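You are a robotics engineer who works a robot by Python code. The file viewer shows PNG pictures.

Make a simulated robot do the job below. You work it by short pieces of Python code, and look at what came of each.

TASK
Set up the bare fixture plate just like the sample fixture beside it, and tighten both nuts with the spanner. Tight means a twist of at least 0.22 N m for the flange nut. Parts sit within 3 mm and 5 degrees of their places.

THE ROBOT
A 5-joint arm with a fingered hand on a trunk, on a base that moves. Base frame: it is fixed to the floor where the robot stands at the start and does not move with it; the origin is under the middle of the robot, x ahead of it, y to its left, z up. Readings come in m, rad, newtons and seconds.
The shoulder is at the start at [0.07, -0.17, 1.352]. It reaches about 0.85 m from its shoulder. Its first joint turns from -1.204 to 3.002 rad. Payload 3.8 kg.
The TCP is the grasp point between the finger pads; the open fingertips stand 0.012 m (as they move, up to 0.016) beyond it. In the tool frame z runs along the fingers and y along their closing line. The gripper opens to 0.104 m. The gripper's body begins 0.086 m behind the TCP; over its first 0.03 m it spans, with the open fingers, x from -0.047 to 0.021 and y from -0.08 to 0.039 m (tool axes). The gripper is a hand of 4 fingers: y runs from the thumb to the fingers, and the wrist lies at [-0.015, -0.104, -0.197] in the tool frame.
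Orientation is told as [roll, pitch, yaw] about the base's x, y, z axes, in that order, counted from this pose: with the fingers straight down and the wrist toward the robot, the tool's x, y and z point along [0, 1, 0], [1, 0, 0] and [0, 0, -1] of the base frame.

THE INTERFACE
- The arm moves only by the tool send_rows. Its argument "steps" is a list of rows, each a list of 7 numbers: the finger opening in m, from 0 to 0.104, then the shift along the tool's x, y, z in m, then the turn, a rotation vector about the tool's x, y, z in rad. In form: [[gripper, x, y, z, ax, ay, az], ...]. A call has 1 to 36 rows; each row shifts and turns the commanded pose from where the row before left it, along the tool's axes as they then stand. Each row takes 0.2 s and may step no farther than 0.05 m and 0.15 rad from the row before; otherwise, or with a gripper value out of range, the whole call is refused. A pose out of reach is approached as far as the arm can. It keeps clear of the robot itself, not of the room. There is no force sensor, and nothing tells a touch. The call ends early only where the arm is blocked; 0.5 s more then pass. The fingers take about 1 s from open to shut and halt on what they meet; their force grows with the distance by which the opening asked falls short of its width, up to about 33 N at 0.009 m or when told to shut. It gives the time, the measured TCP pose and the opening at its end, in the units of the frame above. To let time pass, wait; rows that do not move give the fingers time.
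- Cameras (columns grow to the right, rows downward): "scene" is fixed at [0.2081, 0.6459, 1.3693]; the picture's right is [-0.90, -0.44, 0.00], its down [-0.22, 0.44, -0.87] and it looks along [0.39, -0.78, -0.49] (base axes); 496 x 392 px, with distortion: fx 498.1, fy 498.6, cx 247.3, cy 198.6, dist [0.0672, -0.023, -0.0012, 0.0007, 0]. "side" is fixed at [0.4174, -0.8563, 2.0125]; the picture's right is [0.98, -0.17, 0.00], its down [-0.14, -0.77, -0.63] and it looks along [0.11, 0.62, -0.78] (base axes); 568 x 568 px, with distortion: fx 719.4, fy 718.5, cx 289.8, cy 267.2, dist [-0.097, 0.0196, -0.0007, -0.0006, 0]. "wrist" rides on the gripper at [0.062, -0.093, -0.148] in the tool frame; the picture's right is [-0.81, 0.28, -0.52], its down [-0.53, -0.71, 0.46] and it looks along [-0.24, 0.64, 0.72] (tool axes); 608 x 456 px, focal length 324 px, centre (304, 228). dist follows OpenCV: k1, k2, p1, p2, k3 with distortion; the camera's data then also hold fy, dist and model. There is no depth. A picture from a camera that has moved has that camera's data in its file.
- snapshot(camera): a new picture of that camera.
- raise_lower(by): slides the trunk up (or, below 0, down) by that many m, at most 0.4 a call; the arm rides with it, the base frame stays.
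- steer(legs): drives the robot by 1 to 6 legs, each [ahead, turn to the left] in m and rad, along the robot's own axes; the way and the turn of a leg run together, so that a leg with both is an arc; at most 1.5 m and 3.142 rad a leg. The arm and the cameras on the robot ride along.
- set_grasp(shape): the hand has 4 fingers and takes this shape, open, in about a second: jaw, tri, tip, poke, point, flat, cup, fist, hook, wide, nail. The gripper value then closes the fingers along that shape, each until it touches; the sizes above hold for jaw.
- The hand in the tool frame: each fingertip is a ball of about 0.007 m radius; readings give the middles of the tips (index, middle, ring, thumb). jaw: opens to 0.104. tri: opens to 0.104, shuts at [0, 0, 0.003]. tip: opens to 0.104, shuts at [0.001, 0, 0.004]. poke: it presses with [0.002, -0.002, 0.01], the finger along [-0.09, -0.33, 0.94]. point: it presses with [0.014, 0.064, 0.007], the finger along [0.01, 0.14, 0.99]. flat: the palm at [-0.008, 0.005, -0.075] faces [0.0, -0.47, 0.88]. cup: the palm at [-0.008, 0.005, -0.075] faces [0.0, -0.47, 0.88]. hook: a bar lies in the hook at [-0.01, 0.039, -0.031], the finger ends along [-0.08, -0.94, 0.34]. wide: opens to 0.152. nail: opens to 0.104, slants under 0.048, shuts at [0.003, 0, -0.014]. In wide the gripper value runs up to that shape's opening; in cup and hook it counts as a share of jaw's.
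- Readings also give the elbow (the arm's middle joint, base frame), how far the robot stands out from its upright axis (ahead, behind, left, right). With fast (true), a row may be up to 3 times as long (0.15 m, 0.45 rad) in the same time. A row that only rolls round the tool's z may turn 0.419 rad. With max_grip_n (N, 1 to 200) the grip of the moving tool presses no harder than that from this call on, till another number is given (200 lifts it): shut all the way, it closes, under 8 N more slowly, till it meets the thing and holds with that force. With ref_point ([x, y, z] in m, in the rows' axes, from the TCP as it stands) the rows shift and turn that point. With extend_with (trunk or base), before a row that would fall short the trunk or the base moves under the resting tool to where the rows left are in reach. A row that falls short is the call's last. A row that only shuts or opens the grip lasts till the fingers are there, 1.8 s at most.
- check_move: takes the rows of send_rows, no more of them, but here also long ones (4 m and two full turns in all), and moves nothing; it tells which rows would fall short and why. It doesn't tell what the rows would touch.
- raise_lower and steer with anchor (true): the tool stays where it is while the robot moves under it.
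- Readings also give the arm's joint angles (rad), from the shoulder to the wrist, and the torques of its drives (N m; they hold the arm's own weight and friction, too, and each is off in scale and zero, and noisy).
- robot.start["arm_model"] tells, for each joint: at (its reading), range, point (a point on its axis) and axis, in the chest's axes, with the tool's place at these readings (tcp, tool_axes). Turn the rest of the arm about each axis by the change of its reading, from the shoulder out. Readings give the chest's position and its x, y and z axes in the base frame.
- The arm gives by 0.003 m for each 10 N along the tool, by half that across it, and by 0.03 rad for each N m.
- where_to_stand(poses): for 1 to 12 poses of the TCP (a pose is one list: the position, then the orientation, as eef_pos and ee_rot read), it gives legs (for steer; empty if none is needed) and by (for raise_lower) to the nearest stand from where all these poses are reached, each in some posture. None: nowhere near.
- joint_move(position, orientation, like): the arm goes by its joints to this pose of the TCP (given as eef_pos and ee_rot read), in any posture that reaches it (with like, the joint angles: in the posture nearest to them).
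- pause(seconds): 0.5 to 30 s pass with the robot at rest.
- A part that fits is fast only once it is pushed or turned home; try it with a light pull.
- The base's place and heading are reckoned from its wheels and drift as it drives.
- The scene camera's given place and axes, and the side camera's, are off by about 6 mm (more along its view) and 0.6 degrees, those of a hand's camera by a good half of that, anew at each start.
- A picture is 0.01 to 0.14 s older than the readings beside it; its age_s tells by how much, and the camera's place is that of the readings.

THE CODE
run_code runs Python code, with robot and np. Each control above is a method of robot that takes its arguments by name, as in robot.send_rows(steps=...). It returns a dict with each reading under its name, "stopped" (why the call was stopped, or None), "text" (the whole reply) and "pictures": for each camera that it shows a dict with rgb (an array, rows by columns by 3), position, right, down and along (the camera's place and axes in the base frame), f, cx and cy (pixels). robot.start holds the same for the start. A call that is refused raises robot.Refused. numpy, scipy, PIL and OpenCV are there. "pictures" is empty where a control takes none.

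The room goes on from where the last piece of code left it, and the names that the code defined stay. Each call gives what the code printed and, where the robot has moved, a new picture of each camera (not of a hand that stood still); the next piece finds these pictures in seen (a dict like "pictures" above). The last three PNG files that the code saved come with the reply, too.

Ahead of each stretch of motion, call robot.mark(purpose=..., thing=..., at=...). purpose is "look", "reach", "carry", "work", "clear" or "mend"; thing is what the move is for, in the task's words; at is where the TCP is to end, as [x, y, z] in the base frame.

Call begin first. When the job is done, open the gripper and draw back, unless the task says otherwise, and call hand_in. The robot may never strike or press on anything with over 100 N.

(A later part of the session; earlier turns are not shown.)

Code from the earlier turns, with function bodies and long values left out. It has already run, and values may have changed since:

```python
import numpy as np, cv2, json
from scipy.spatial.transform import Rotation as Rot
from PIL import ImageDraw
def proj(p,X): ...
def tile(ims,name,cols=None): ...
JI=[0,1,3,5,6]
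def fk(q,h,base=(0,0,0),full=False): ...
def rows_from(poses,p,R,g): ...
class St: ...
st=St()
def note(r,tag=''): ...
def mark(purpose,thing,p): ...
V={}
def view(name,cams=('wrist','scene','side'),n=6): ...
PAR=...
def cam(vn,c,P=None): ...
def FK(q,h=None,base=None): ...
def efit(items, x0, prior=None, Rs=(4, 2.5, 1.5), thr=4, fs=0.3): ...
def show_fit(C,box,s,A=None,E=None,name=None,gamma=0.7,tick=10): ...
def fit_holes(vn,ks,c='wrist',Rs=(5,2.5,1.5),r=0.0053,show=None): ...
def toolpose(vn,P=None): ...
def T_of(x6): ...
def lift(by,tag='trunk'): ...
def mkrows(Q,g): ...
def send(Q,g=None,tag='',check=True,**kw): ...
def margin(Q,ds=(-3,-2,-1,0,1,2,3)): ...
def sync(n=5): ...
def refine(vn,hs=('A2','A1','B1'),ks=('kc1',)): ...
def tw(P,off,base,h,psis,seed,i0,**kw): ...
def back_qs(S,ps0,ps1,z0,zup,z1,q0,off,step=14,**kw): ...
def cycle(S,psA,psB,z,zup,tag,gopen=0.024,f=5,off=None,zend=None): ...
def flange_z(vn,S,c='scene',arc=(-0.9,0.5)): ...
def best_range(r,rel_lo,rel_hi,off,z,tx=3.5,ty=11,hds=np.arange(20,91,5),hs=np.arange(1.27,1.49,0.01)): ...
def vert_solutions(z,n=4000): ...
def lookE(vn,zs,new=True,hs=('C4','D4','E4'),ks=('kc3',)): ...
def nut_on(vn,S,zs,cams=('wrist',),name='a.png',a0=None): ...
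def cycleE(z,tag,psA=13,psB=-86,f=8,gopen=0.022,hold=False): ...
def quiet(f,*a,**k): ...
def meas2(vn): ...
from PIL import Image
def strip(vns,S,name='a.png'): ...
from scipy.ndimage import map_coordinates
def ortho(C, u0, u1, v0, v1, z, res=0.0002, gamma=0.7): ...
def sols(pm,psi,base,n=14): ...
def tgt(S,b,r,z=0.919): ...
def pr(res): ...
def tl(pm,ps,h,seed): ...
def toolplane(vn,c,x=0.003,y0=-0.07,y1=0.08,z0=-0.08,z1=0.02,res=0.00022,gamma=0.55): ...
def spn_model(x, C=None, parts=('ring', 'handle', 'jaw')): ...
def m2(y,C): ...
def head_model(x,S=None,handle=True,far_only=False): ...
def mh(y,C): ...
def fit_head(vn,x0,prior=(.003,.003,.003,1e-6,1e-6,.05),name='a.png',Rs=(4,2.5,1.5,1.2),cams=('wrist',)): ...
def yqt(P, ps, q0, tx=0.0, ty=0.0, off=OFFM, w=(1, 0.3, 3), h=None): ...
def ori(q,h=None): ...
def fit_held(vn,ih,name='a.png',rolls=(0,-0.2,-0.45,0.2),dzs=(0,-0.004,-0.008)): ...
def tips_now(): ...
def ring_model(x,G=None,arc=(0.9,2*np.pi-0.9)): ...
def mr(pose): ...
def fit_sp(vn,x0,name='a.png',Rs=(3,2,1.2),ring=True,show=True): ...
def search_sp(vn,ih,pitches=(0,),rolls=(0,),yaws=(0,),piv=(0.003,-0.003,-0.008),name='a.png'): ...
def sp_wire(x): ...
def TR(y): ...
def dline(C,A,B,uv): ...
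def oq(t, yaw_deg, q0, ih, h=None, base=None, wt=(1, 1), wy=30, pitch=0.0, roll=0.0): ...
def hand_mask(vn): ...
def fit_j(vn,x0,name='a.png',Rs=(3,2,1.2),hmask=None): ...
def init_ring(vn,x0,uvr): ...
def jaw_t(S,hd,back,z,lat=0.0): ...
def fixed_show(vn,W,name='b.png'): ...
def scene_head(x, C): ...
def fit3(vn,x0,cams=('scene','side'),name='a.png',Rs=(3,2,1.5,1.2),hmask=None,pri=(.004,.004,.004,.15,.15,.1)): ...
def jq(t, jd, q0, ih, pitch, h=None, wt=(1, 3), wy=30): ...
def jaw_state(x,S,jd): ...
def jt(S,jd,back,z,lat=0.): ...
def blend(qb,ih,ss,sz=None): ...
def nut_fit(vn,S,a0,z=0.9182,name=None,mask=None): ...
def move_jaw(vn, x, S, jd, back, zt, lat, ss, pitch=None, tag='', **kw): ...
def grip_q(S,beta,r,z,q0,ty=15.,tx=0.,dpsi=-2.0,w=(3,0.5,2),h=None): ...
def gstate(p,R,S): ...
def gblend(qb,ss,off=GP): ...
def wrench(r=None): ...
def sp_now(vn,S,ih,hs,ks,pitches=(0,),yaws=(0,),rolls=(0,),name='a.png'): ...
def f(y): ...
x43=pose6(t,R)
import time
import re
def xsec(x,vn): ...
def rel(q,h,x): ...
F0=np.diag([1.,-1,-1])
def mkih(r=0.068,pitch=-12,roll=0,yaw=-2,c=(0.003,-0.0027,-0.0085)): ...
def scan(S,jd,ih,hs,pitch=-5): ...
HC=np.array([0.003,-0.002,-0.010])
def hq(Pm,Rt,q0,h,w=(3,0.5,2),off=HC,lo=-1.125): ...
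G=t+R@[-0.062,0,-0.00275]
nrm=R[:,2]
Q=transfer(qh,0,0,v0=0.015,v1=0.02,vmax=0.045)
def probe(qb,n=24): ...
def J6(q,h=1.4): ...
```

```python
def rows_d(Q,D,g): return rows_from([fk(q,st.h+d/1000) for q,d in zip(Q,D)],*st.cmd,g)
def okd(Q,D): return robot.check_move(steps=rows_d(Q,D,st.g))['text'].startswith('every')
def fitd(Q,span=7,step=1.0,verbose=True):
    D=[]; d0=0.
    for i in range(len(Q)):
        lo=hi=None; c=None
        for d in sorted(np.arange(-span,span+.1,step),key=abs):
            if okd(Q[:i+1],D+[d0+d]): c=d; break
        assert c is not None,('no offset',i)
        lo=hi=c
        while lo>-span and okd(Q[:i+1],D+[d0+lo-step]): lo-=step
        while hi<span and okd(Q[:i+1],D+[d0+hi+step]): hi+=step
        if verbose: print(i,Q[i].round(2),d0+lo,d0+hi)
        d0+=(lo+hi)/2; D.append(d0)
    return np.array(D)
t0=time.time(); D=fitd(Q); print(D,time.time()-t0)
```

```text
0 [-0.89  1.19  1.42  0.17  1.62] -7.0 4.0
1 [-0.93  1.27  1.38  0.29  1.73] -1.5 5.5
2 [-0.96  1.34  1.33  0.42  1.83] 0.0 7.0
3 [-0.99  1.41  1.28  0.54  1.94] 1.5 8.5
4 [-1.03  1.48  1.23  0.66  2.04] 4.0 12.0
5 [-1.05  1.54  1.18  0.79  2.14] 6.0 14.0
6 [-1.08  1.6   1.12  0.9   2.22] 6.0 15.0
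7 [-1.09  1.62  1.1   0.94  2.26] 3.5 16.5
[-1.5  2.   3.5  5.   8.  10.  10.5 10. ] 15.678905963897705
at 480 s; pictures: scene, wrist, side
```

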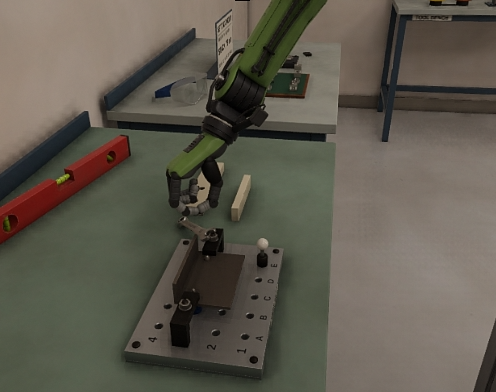

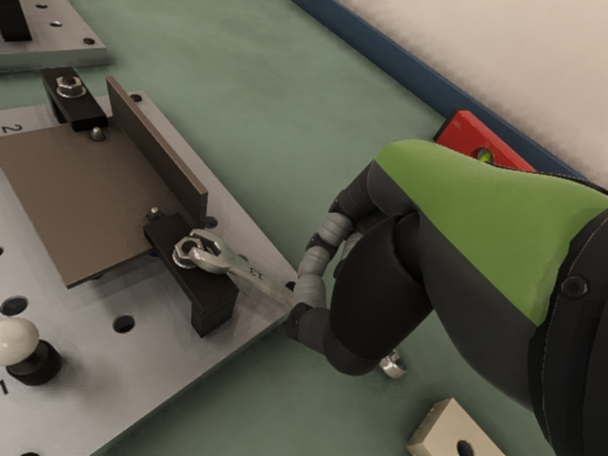

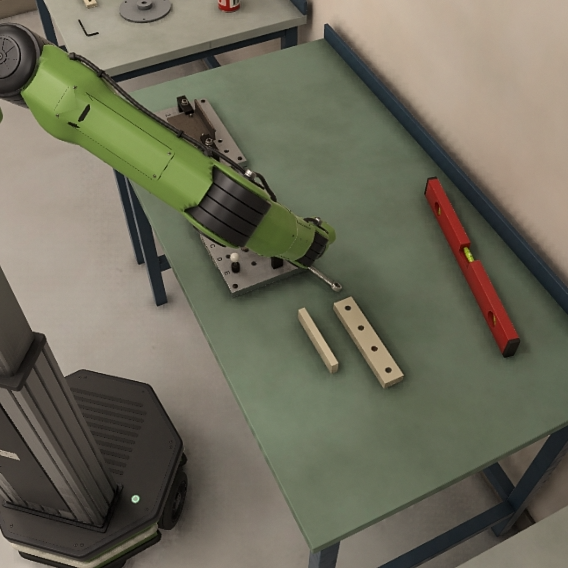

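```python
def sendd(Q,g,D,tag='',**kw):
    g=np.array(g,float) if hasattr(g,'__len__') else np.full(len(Q),g)
    rows=rows_d(Q,D,g); c=robot.check_move(steps=rows)['text']; assert c.startswith('every'),c
    r=robot.send_rows(steps=rows,**kw); st.q=Q[-1].copy(); st.g=float(g[-1]); note(r,tag)
    qr=np.array(r['joint angles'])[JI]; e=FK(qr,r['chest position'][2])[0]-FK(st.q)[0]; print('   reached-planned mm',(e*1000).round(1),'trunk',r['chest position'][2],'dq',(qr-st.q).round(3))
    sync()
    if r['stopped'] or 'out of reach' in r['text']: raise RuntimeError('fell short: '+r['text'][:300])
    return r
mark('mend','spanner',G+nrm*0.015)
D=np.array([0,1.8,3.5,5.3,7.8,9.5,10.3,10.3])
r=sendd(Q,[0,0.024]+[0.024]*6,D,tag='tilt to the spanner')
print(st.q,st.h); p,Rr=FK(st.q); print(p+Rr@HC,rel(st.q,st.h,x43))
```

```text
[tilt to the spanner] t=482.3 stop=None eef=[0.619, 0.0642, 1.0495] open=0.0237 dq=[ 0.0131 -0.0095 -0.0485  0.0819 -0.0016] chest=[0.0167, 0.0049, 1.4364] odo=[0.0198, 0.0046, 1.198]
   reached-planned mm [ 2.1 -6.1  9.7] trunk 1.4364 dq [ 0.013 -0.009 -0.048  0.082 -0.002]
sync: reported-projected [-0.2  0.2  0.3 -0.3 -0.  -0.1] projected-read [ 1.5 -0.2  0.8 -0.3 -2.6 -0.1]
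[-1.076   1.6119  1.0535  1.0232  2.258 ] 1.4364
[ 0.1454 -0.2163  1.0595] [  0.6 -19.6   4.4]
at 482 s; pictures: scene, wrist, side
```

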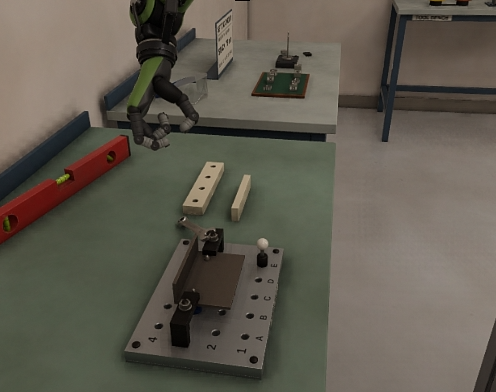

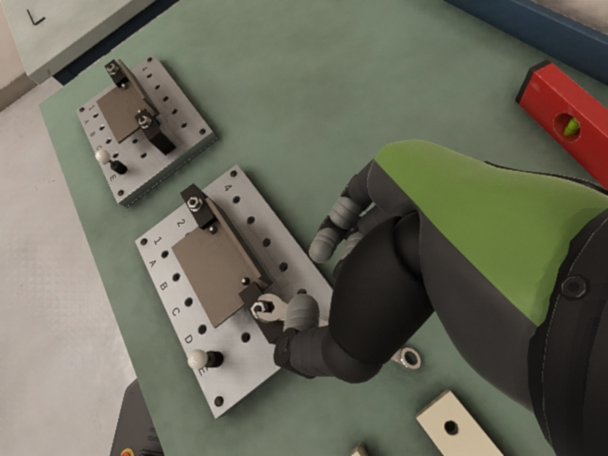

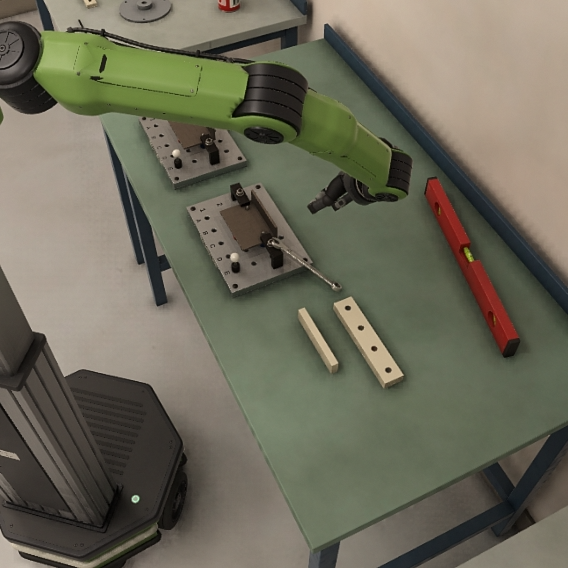

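```python
view('v144')
r=lift(1.311-st.h); view('v145'); p,Rr=FK(st.q); print(st.q,st.h,p+Rr@HC,G)
```

```text
[trunk] t=484.3 stop=None eef=[0.6183, 0.0641, 0.9263] open=0.0237 dq=[-0.001  -0.0009  0.0005 -0.0022 -0.003 ] chest=[0.0153, 0.0048, 1.312] odo=[0.0198, 0.0046, 1.198]
[-0.765, 0.175]
sync: reported-projected [ 0.4 -0.6 -0.7  0.8  0.1  0.4] projected-read [-0.4 -0.7  0.1  0.   0.6 -2. ]
[-1.0771  1.6101  1.0516  1.0225  2.2561] 1.312 [ 0.1455 -0.2177  0.9345] [ 0.1219 -0.2116  0.8919]
at 484 s; pictures: scene, wrist, side
```

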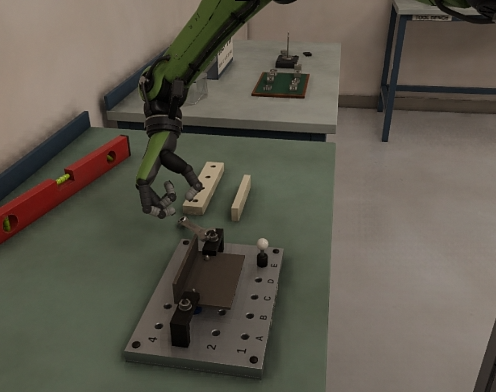

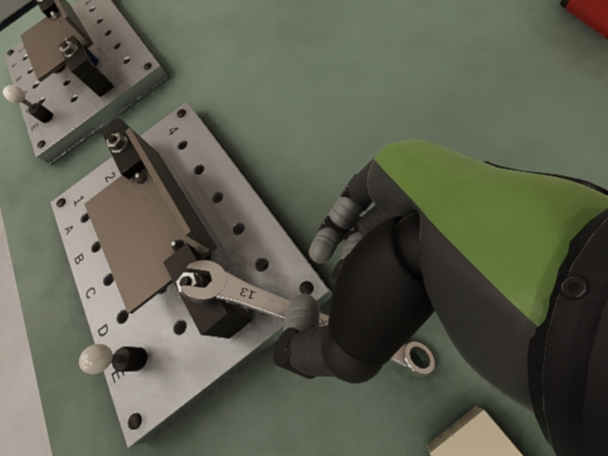

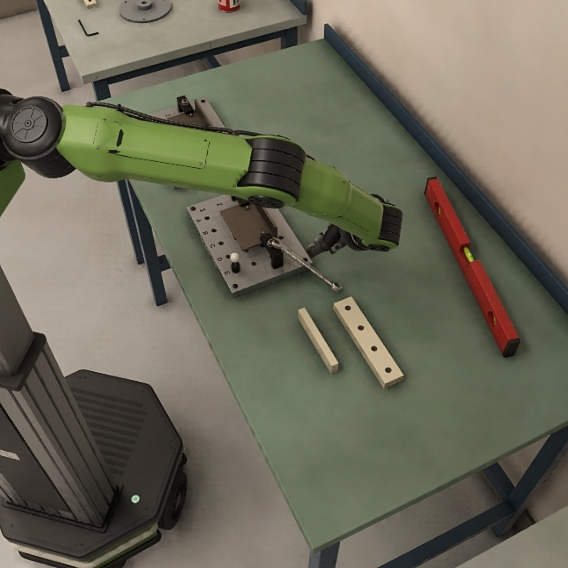

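```python
vn='v145'; C=cam(vn,'wrist')
hs=('E4','D4','C4','B4','A4','E2'); 
for k in hs+('kc1','kc2','kc3','kc4'):
    try: print(k,fit_holes(vn,[k],r=0.0055 if k[0]=='k' else 0.004,Rs=(4,2,1.5)))
    except Exception as e: print(k,'err',e)
```

```text
E4 {'E4': (array([ 0.59, -0.79]), np.float64(5.48), np.float64(0.13), np.False_)}
D4 {'D4': (array([ 1.05, -1.23]), np.float64(5.18), np.float64(0.12), np.False_)}
C4 {'C4': (array([ 0.92, -0.98]), np.float64(5.33), np.float64(0.13), np.False_)}
B4 {'B4': (array([ 0.94, -0.73]), np.float64(5.27), np.float64(0.07), np.False_)}
A4 {'A4': (array([ 0.68, -0.91]), np.float64(5.19), np.float64(0.09), np.False_)}
E2 {'E2': (array([ 0.6 , -0.56]), np.float64(5.57), np.float64(0.14), np.False_)}
kc1 {'kc1': (array([ 0.16, -0.87]), np.float64(5.57), np.float64(0.29), np.True_)}
kc2 {'kc2': (array([ 0.18, -1.29]), np.float64(5.45), np.float64(0.23), np.True_)}
kc3 {'kc3': (array([ 0.2 , -0.68]), np.float64(5.23), np.float64(0.12), np.True_)}
kc4 {'kc4': (array([ 0.51, -0.33]), np.float64(5.47), np.float64(0.18), np.True_)}
at 484 s; pictures: none, as the robot has not moved
```

```python
refine('v145',hs=('E4','D4','C4','B4','A4','E2'),ks=('kc1','kc2','kc3','kc4'))
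refine('v144',hs=('E4','D4','C4','B4','A4','E2'),ks=('kc1','kc2','kc3','kc4'))
C3,C4,C5=[cam(v,'wrist') for v in ('v143','v144','v145')]
m3=lambda c: c[:,0]>192
its=[(C5,lambda x,C:head_model(x,handle=False),None),(C5,lambda x,C:ring_model(x),lambda c:c[:,0]>404),(C3,lambda x,C:head_model(x,handle=False),m3),(C4,lambda x,C:ring_model(x),lambda c:c[:,0]>401)]
x45=efit(its,x43,[.003,.003,.003,.1,.1,.05],Rs=(2.5,1.5,1.2),thr=3); t,R=T_of(x45)
print(x45,efit.res,'pitch %.1f roll %.1f'%(np.degrees(np.arcsin(R[2,0])),np.degrees(np.arctan2(R[2,1],R[2,2])))); G2=t+R@[-0.062,0,-0.00275]; print(G2,G2-G,'lowest',sp_wire(x45)[:,2].min())
W=sp_wire(x45); show_fit(C5,(165,245,445,390),6,np.vstack([W,head_model(x45,handle=False)[0],ring_model(x45)[0]]),name='a.png'); show_fit(C3,(160,215,420,390),6,np.vstack([W,head_model(x45,handle=False)[0],ring_model(x45)[0]]),name='c.png'); fixed_show('v144',W)
```

```text
{'E4': ((0.59, -0.79), True), 'D4': ((1.05, -1.23), True), 'C4': ((0.92, -0.98), True), 'B4': ((0.93, -0.72), True), 'A4': ((0.68, -0.9), True), 'E2': ((0.59, -0.56), True), 'kc1': ((0.16, -0.87), True), 'kc2': ((0.18, -1.29), True), 'kc3': ((0.2, -0.68), True), 'kc4': ((0.51, -0.33), True)}
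D [-0.0006  0.0005  0.0004  0.0002 -0.0018  0.0003]
{'E4': ((-0.64, -0.77), False), 'D4': ((-0.44, -0.72), True), 'C4': ((-0.3, -0.9), True), 'B4': ((-0.44, -0.76), True), 'A4': ((-0.55, -0.62), True), 'E2': ((-0.72, -0.68), True), 'kc1': ((-1.06, -0.47), True), 'kc2': ((-0.97, -0.91), True), 'kc3': ((-1.77, -1.69), False), 'kc4': ((-1.02, -0.28), True)}
D [ 0.0002  0.0004 -0.0001  0.0012 -0.0022 -0.0002]
[ 0.0899 -0.1646  0.9183 -0.0091  0.6354  2.2826] 0.17569773163893015 pitch 22.4 roll 29.5
[ 0.121  -0.2117  0.8924] [-0.0009 -0.0001  0.0005] lowest 0.8486512004977748
at 484 s; pictures: a.png, c.png, b.png
```

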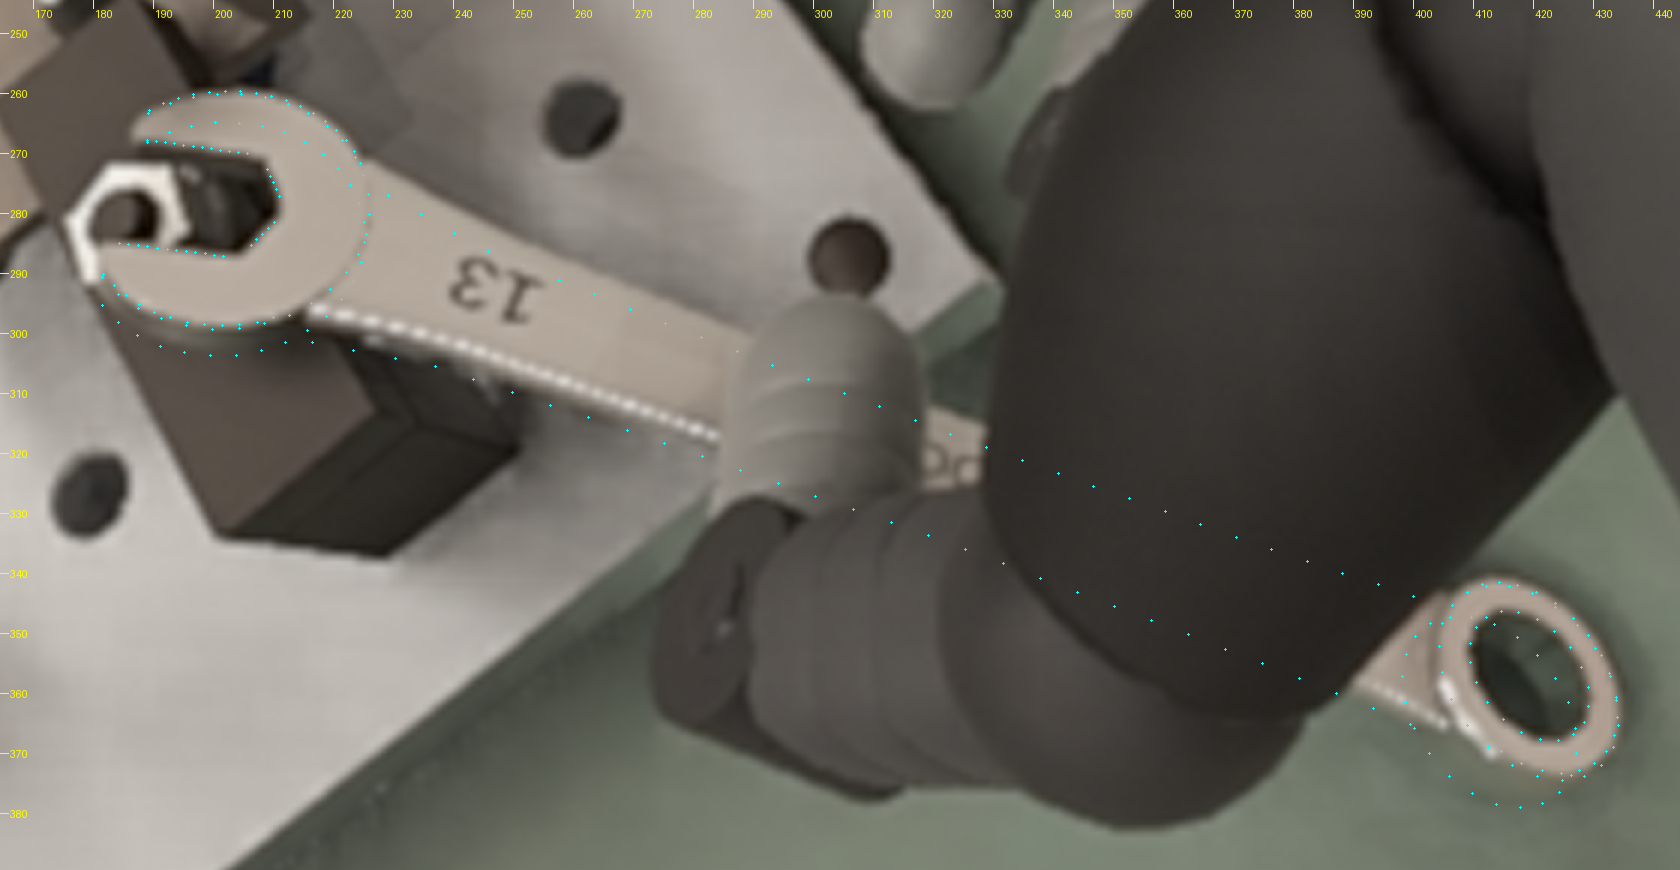

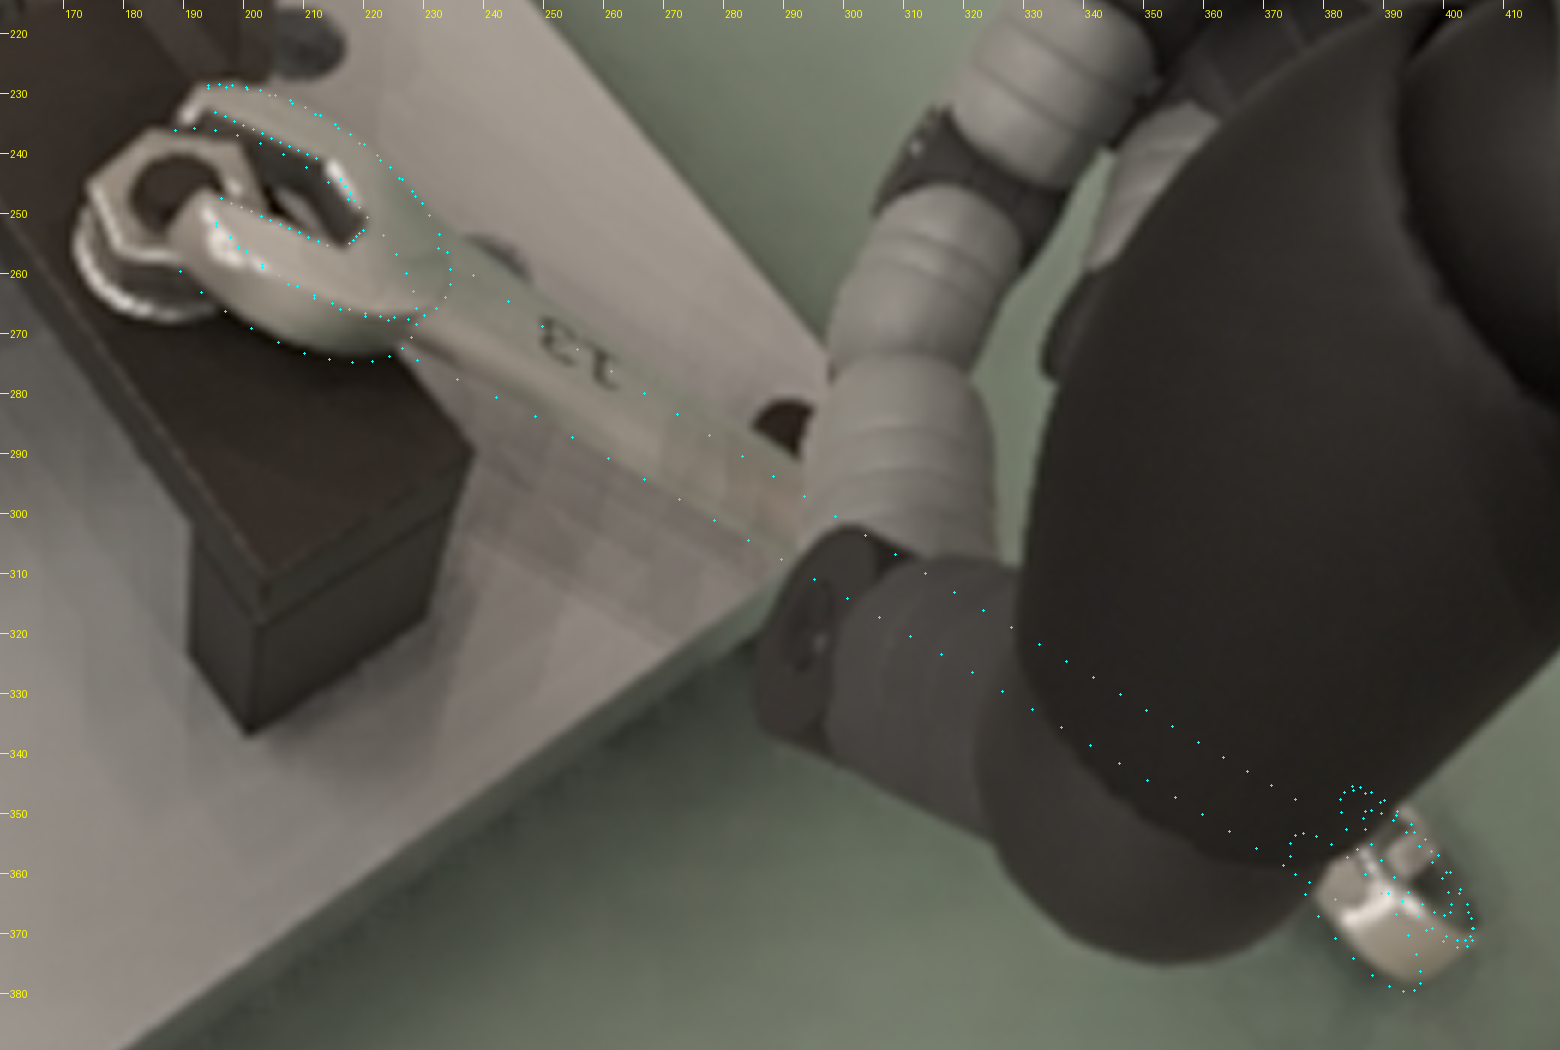

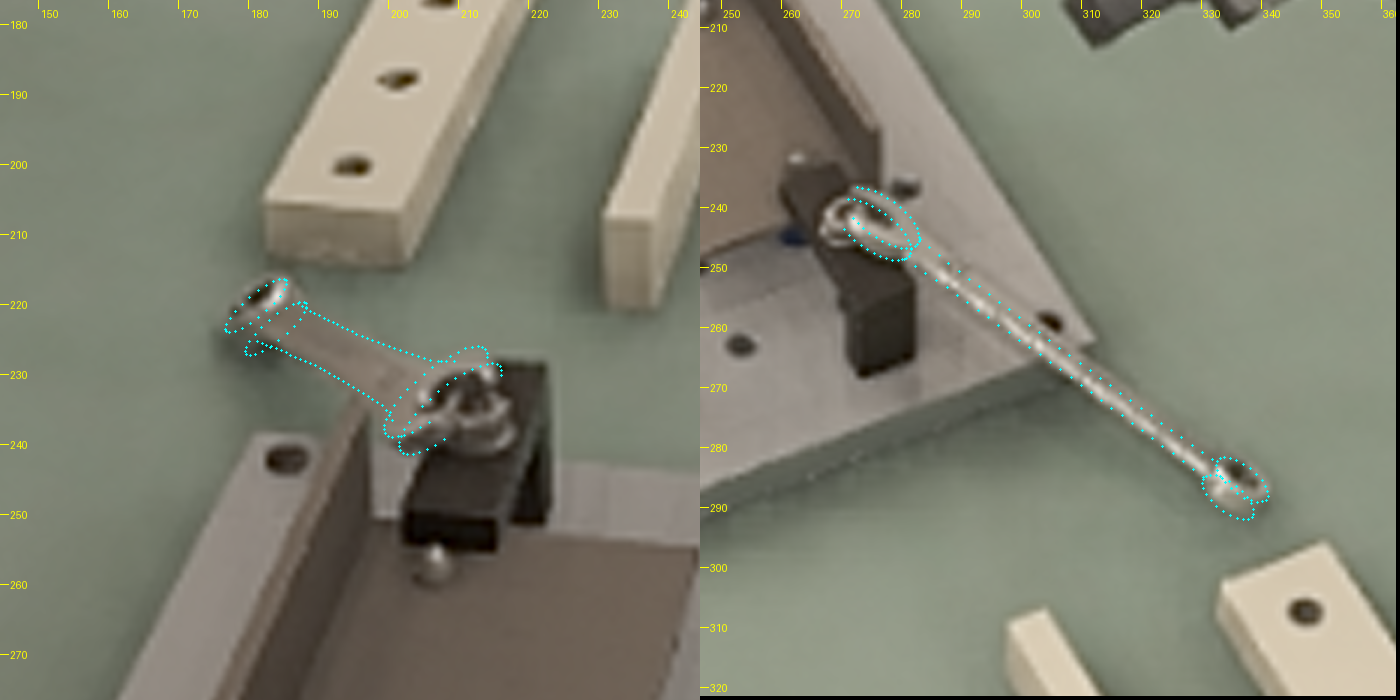

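```python
t,R=T_of(x45); nrm=R[:,2]; G=t+R@[-0.062,0,-0.00275]+nrm*0.0008; HC=np.array([0.003,-0.002,-0.0108])
Rt=R@Rot.from_euler('y',-12,degrees=True).as_matrix()@Rot.from_euler('x',-4,degrees=True).as_matrix()@F0
def hstate(vn,G,R):
    p,Rr=toolpose(vn); ft=p+np.array(V[vn]['r']['fingertips'])[[0,3]]@Rr.T; M=Rr.T@R
    print(vn,'HC-G (along, toward thumb, up) mm',(R.T@(p+Rr@HC-G)*1000).round(1),'balls',((ft-G)@R*1000).round(1).tolist(),'in-hand',np.degrees([np.arcsin(M[1,0]),np.arcsin(-M[2,0]),np.arcsin(-M[2,1])]).round(1)); return p+Rr@HC
a=hstate('v145',G,R); err=a-(FK(st.q)[0]+FK(st.q)[1]@HC); print('real - commanded',err*1000)
P0=FK(st.q)[0]+FK(st.q)[1]@HC; P1=G+nrm*0.009-err
qb=hq(P1,Rt,st.q,st.h); print(qb,rel(qb,st.h,x45)); qf=hq(G-err,Rt,qb,st.h); print(qf,rel(qf,st.h,x45))
for q in (qb,qf):
    p,Rr=FK(q); print('index knuckle low',(p+Rr@[0.003,0.030,-0.014])-[0,0,0.0085],'middle',p+Rr@[-0.012,0.025,-0.040]-[0,0,.0085])
Q=gblend(qb,[0.15,0.4,0.65,0.83,0.94,1.0],off=HC); margin(Q); margin(np.vstack([Q,qf]))
```

```text
v145 HC-G (along, toward thumb, up) mm [-0.1  8.1 48. ] balls [[-1.4, -13.7, 52.1], [-1.8, 26.4, 50.1]] in-hand [ -1.2 -17.9   5.7]
real - commanded [-0.8796  1.2872  0.2945]
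[-1.125   1.6171  1.1737  0.8343  2.1708] [ -0.9 -12.    5.8]
[-1.125   1.6021  1.1998  0.7962  2.1495] [ -0.9 -11.5   6.5]
index knuckle low [ 0.1517 -0.1934  0.8825] middle [ 0.1705 -0.2133  0.8957]
index knuckle low [ 0.1465 -0.1935  0.8756] middle [ 0.1651 -0.2134  0.8891]
margin  -3:ok -2:ok -1:ok 0:ok 1:ok 2:ok 3:ok
margin  -3:ok -2:ok -1:ok 0:ok 1:ok 2:ok 3:ok
at 484 s; pictures: scene, wrist, side
```

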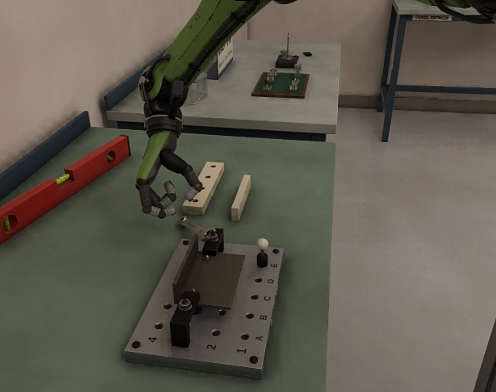

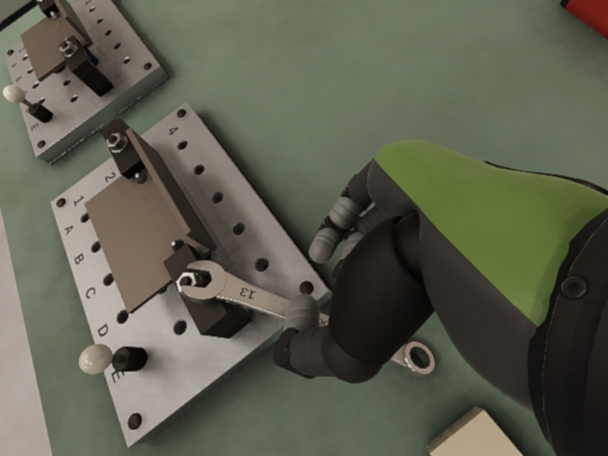

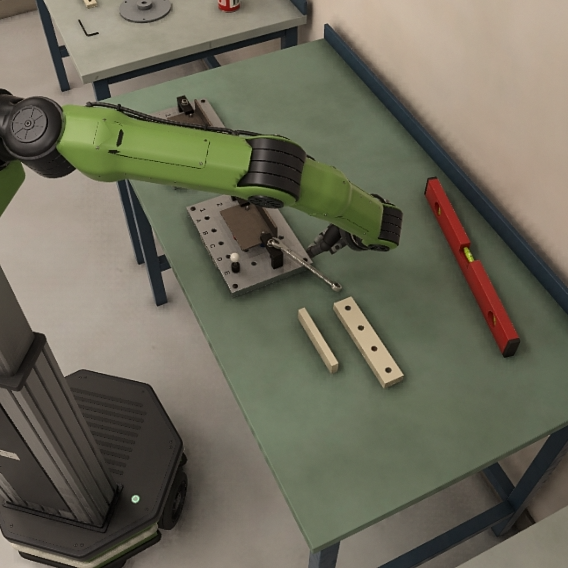

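```python
send(Q,0.024,tag='down to the handle'); view('v146'); quiet(refine,'v146',hs=('E4','D4','C4','B4','A4','E2'),ks=('kc1','kc2','kc3','kc4')); print(PAR['Dv146'])
a=hstate('v146',G,R); err=a-(FK(st.q)[0]+FK(st.q)[1]@HC); print('real - commanded',err*1000)
C=cam('v146','wrist'); W=sp_wire(x45); show_fit(C,(140,200,460,380),5,np.vstack([W,head_model(x45,handle=False)[0],ring_model(x45)[0]]),name='a.png')
p,Rr=toolpose('v146'); ft=p+np.array(V['v146']['r']['fingertips'])@Rr.T; fixed_show('v146',np.vstack([ft,G]))
```

```text
[down to the handle] t=485.8 stop=None eef=[0.5999, 0.0634, 0.8897] open=0.0237 dq=[-0.001   0.0009  0.0023 -0.0013  0.0022] chest=[0.0158, 0.0047, 1.3117] odo=[0.0198, 0.0046, 1.198]
   reached-planned mm [-0.6  0.5 -0.5]
[-0.0005  0.0005  0.0004  0.0029 -0.0025 -0.0002]
v146 HC-G (along, toward thumb, up) mm [-0.4  0.4  9.3] balls [[-1.3, -21.4, 13.6], [-1.8, 18.6, 11.5]] in-hand [ -0.9 -12.1   5.9]
real - commanded [-1.1778  0.9457  0.2058]
at 486 s; pictures: scene, wrist, side, a.png, b.png
```

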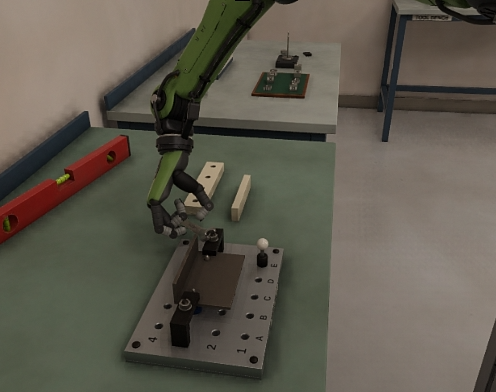

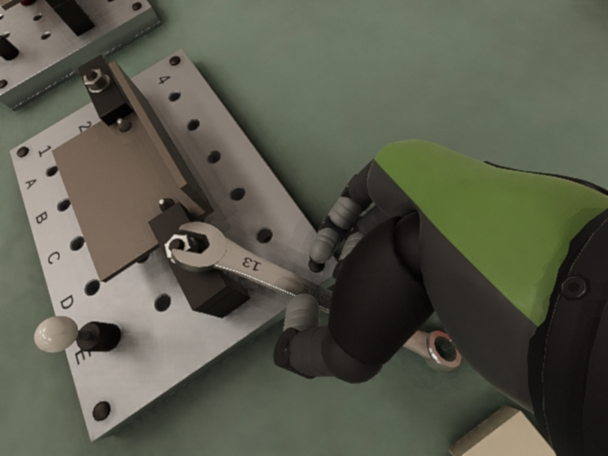

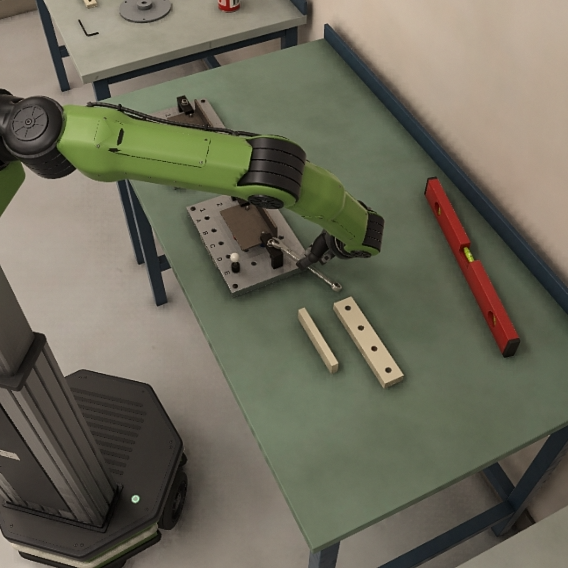

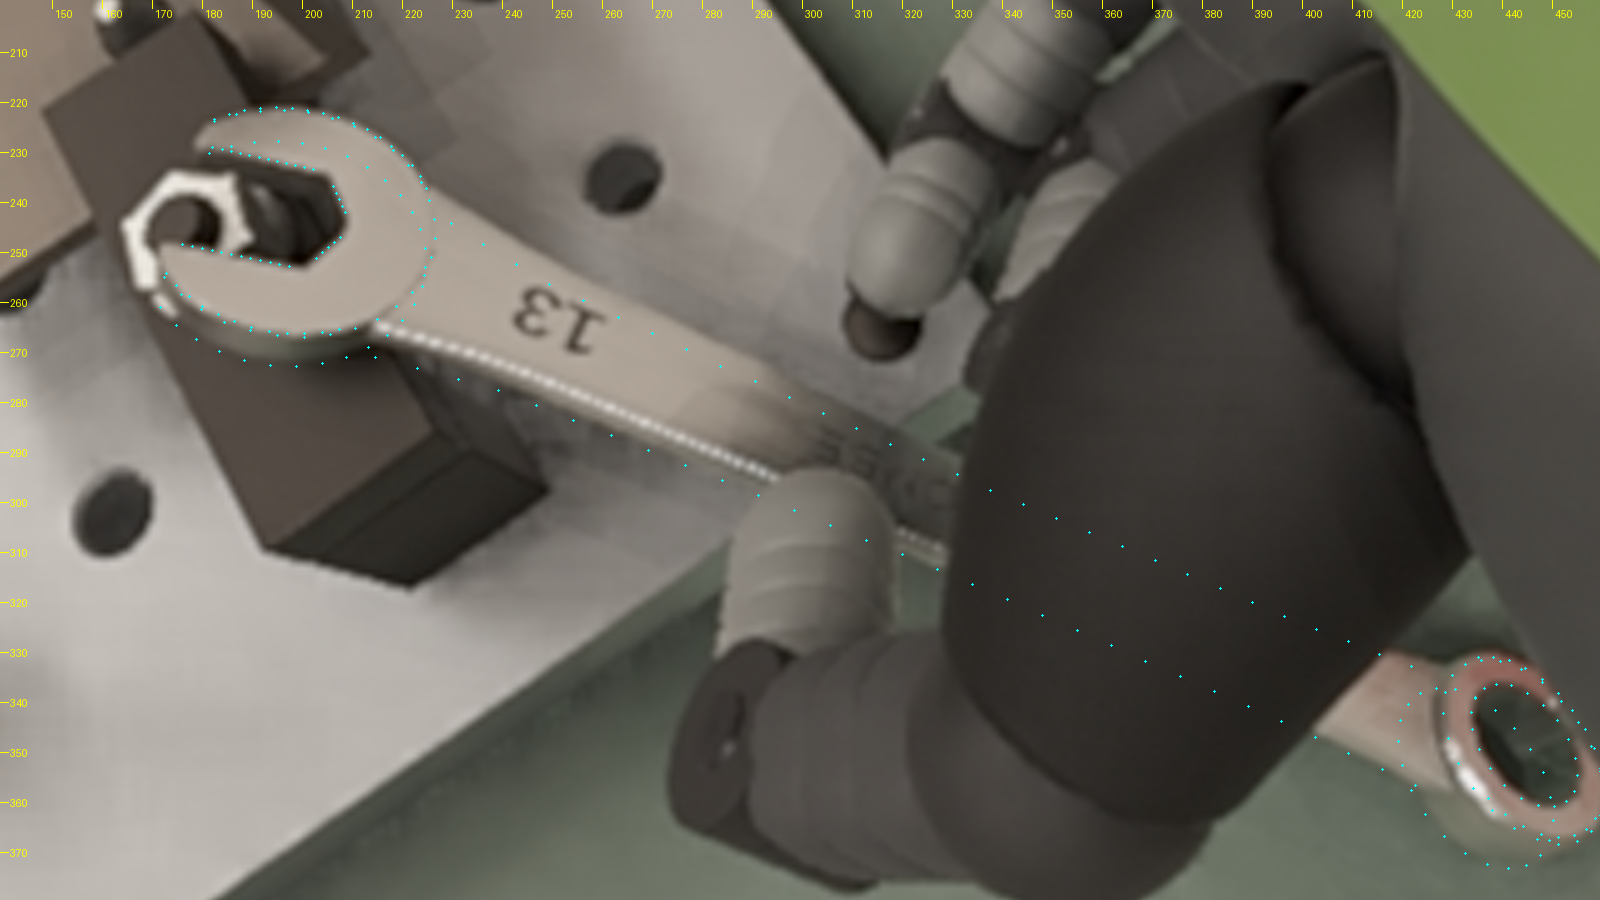

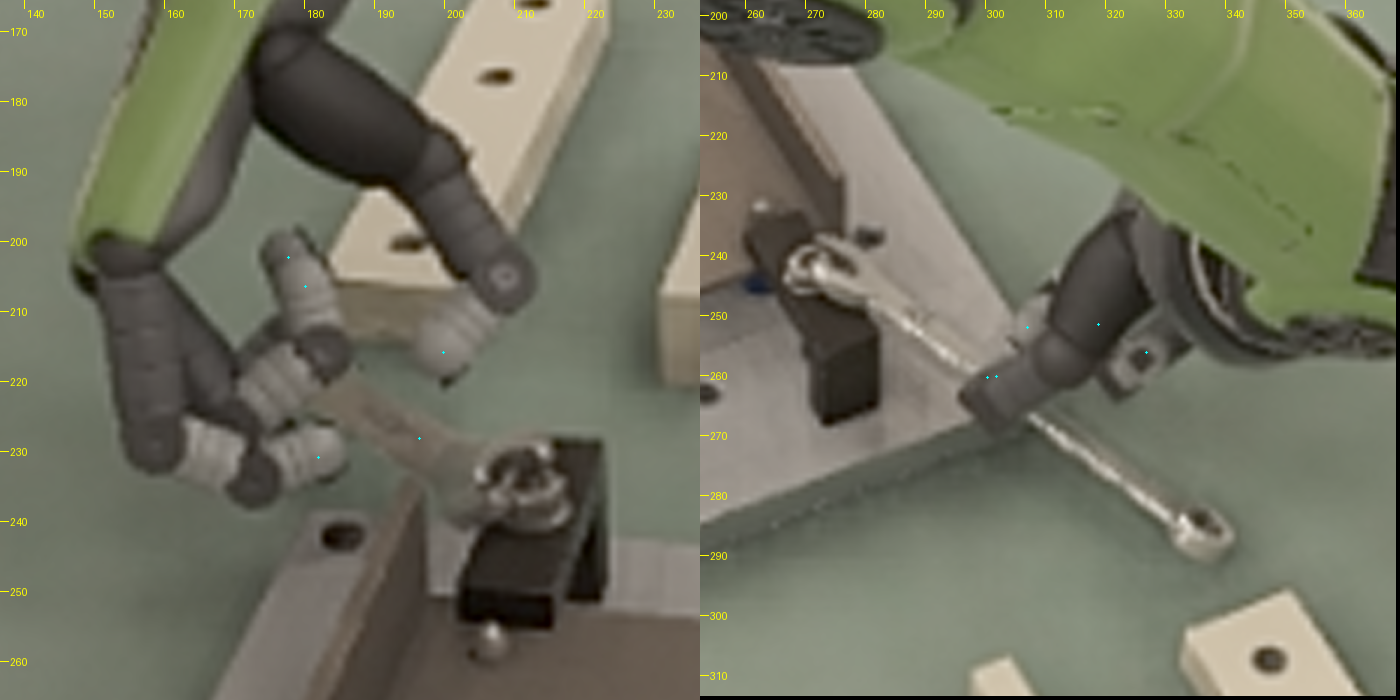

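```python
def strip(C,x,x0,x1,hw=0.014,n=141):
    t,R=T_of(x); rows=[]
    for s in np.linspace(x0,x1,60):
        c=t+R@[s,0,-0.00275]; d=c-C['position']; d/=np.linalg.norm(d); e=np.cross(R[:,0],d); e/=np.linalg.norm(e)
        if e@R[:,1]>0: e=-e   # toward the far side
        uv=proj(C,c+np.outer(np.linspace(-hw,hw,n),e)); rows.append(np.stack([map_coordinates(np.asarray(C['rgb'])[:,:,k].astype(float),uv.T[::-1],order=3) for k in range(3)],1))
    return np.array(rows),R.T@e
ims=[]
for vn in ('v143','v145','v146'):
    S_,e=strip(cam(vn,'wrist'),x45,-0.022,-0.056); print(vn,e.round(2))
    im=Image.fromarray(np.clip(255*(np.clip(S_,0,255)/255)**.7,0,255).astype(np.uint8)).resize((141*10,60*6),Image.BICUBIC); d=ImageDraw.Draw(im)
    for k in range(-14,15): X=(70+k*5+.5)*10; d.line([X,0,X,10],fill='yellow'); d.text((X+2,10),str(k),fill='yellow'); d.line([X,350,X,360],fill='yellow')
    ims.append(im)
tile(ims,'a.png',1)
```

```text
v143 [-0.   -0.49  0.87]
v145 [-0.   -0.86  0.51]
v146 [ 0.   -0.81  0.58]
at 486 s; pictures: a.png
```

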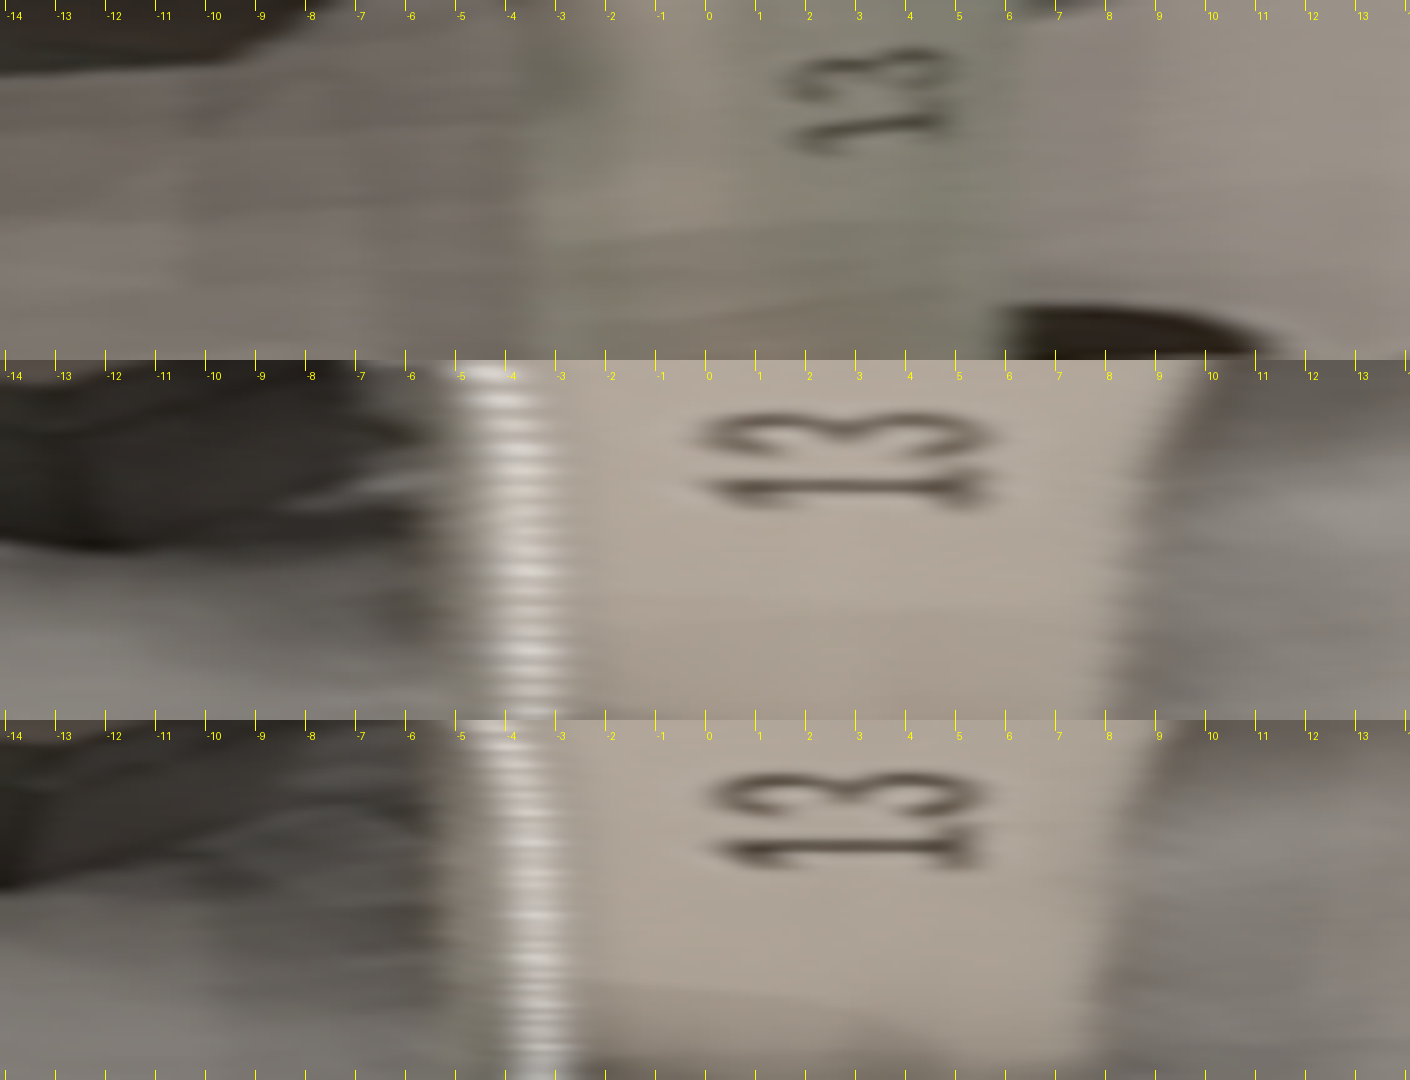

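```python
G=G-0.0011*R[:,1]
qb=hq(G-err+0.0004*R[:,1],Rt,st.q,st.h); Q=gblend(qb,[0.35,0.7,0.92,1.0],off=HC); send(Q,0.024,tag='to depth')
view('v147'); quiet(refine,'v147',hs=('E4','D4','C4','B4','A4','E2'),ks=('kc1','kc2','kc3','kc4')); print(PAR['Dv147'])
a=hstate('v147',G,R); err=a-(FK(st.q)[0]+FK(st.q)[1]@HC); print('real - commanded',err*1000)
C=cam('v147','wrist'); W=sp_wire(x45); show_fit(C,(140,190,460,370),5,np.vstack([W,head_model(x45,handle=False)[0],ring_model(x45)[0]]),name='a.png')
p,Rr=toolpose('v147'); ft=p+np.array(V['v147']['r']['fingertips'])@Rr.T; C=cam('v147','scene'); show_fit(C,(165,205,225,250),18,np.vstack([ft,G,G+0.0065*R[:,1],G-0.0065*R[:,1]]),name='b.png',gamma=.6,tick=5)
```

```text
[to depth] t=487.2 stop=None eef=[0.5959, 0.0627, 0.8819] open=0.0237 dq=[-0.001   0.0041  0.0069 -0.0079  0.0039] chest=[0.0157, 0.0048, 1.3118] odo=[0.0198, 0.0046, 1.198]
   reached-planned mm [-0.4  2.1 -0.3]
[-0.0006 -0.0001  0.0002  0.0009 -0.0007 -0.0003]
v147 HC-G (along, toward thumb, up) mm [ 0.5 -0.3  0.7] balls [[-0.5, -22.1, 5.2], [-0.8, 17.9, 2.7]] in-hand [ -1.  -11.2   6.5]
real - commanded [-1.0367  1.9728 -0.1955]
at 487 s; pictures: scene, wrist, side, a.png, b.png
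```

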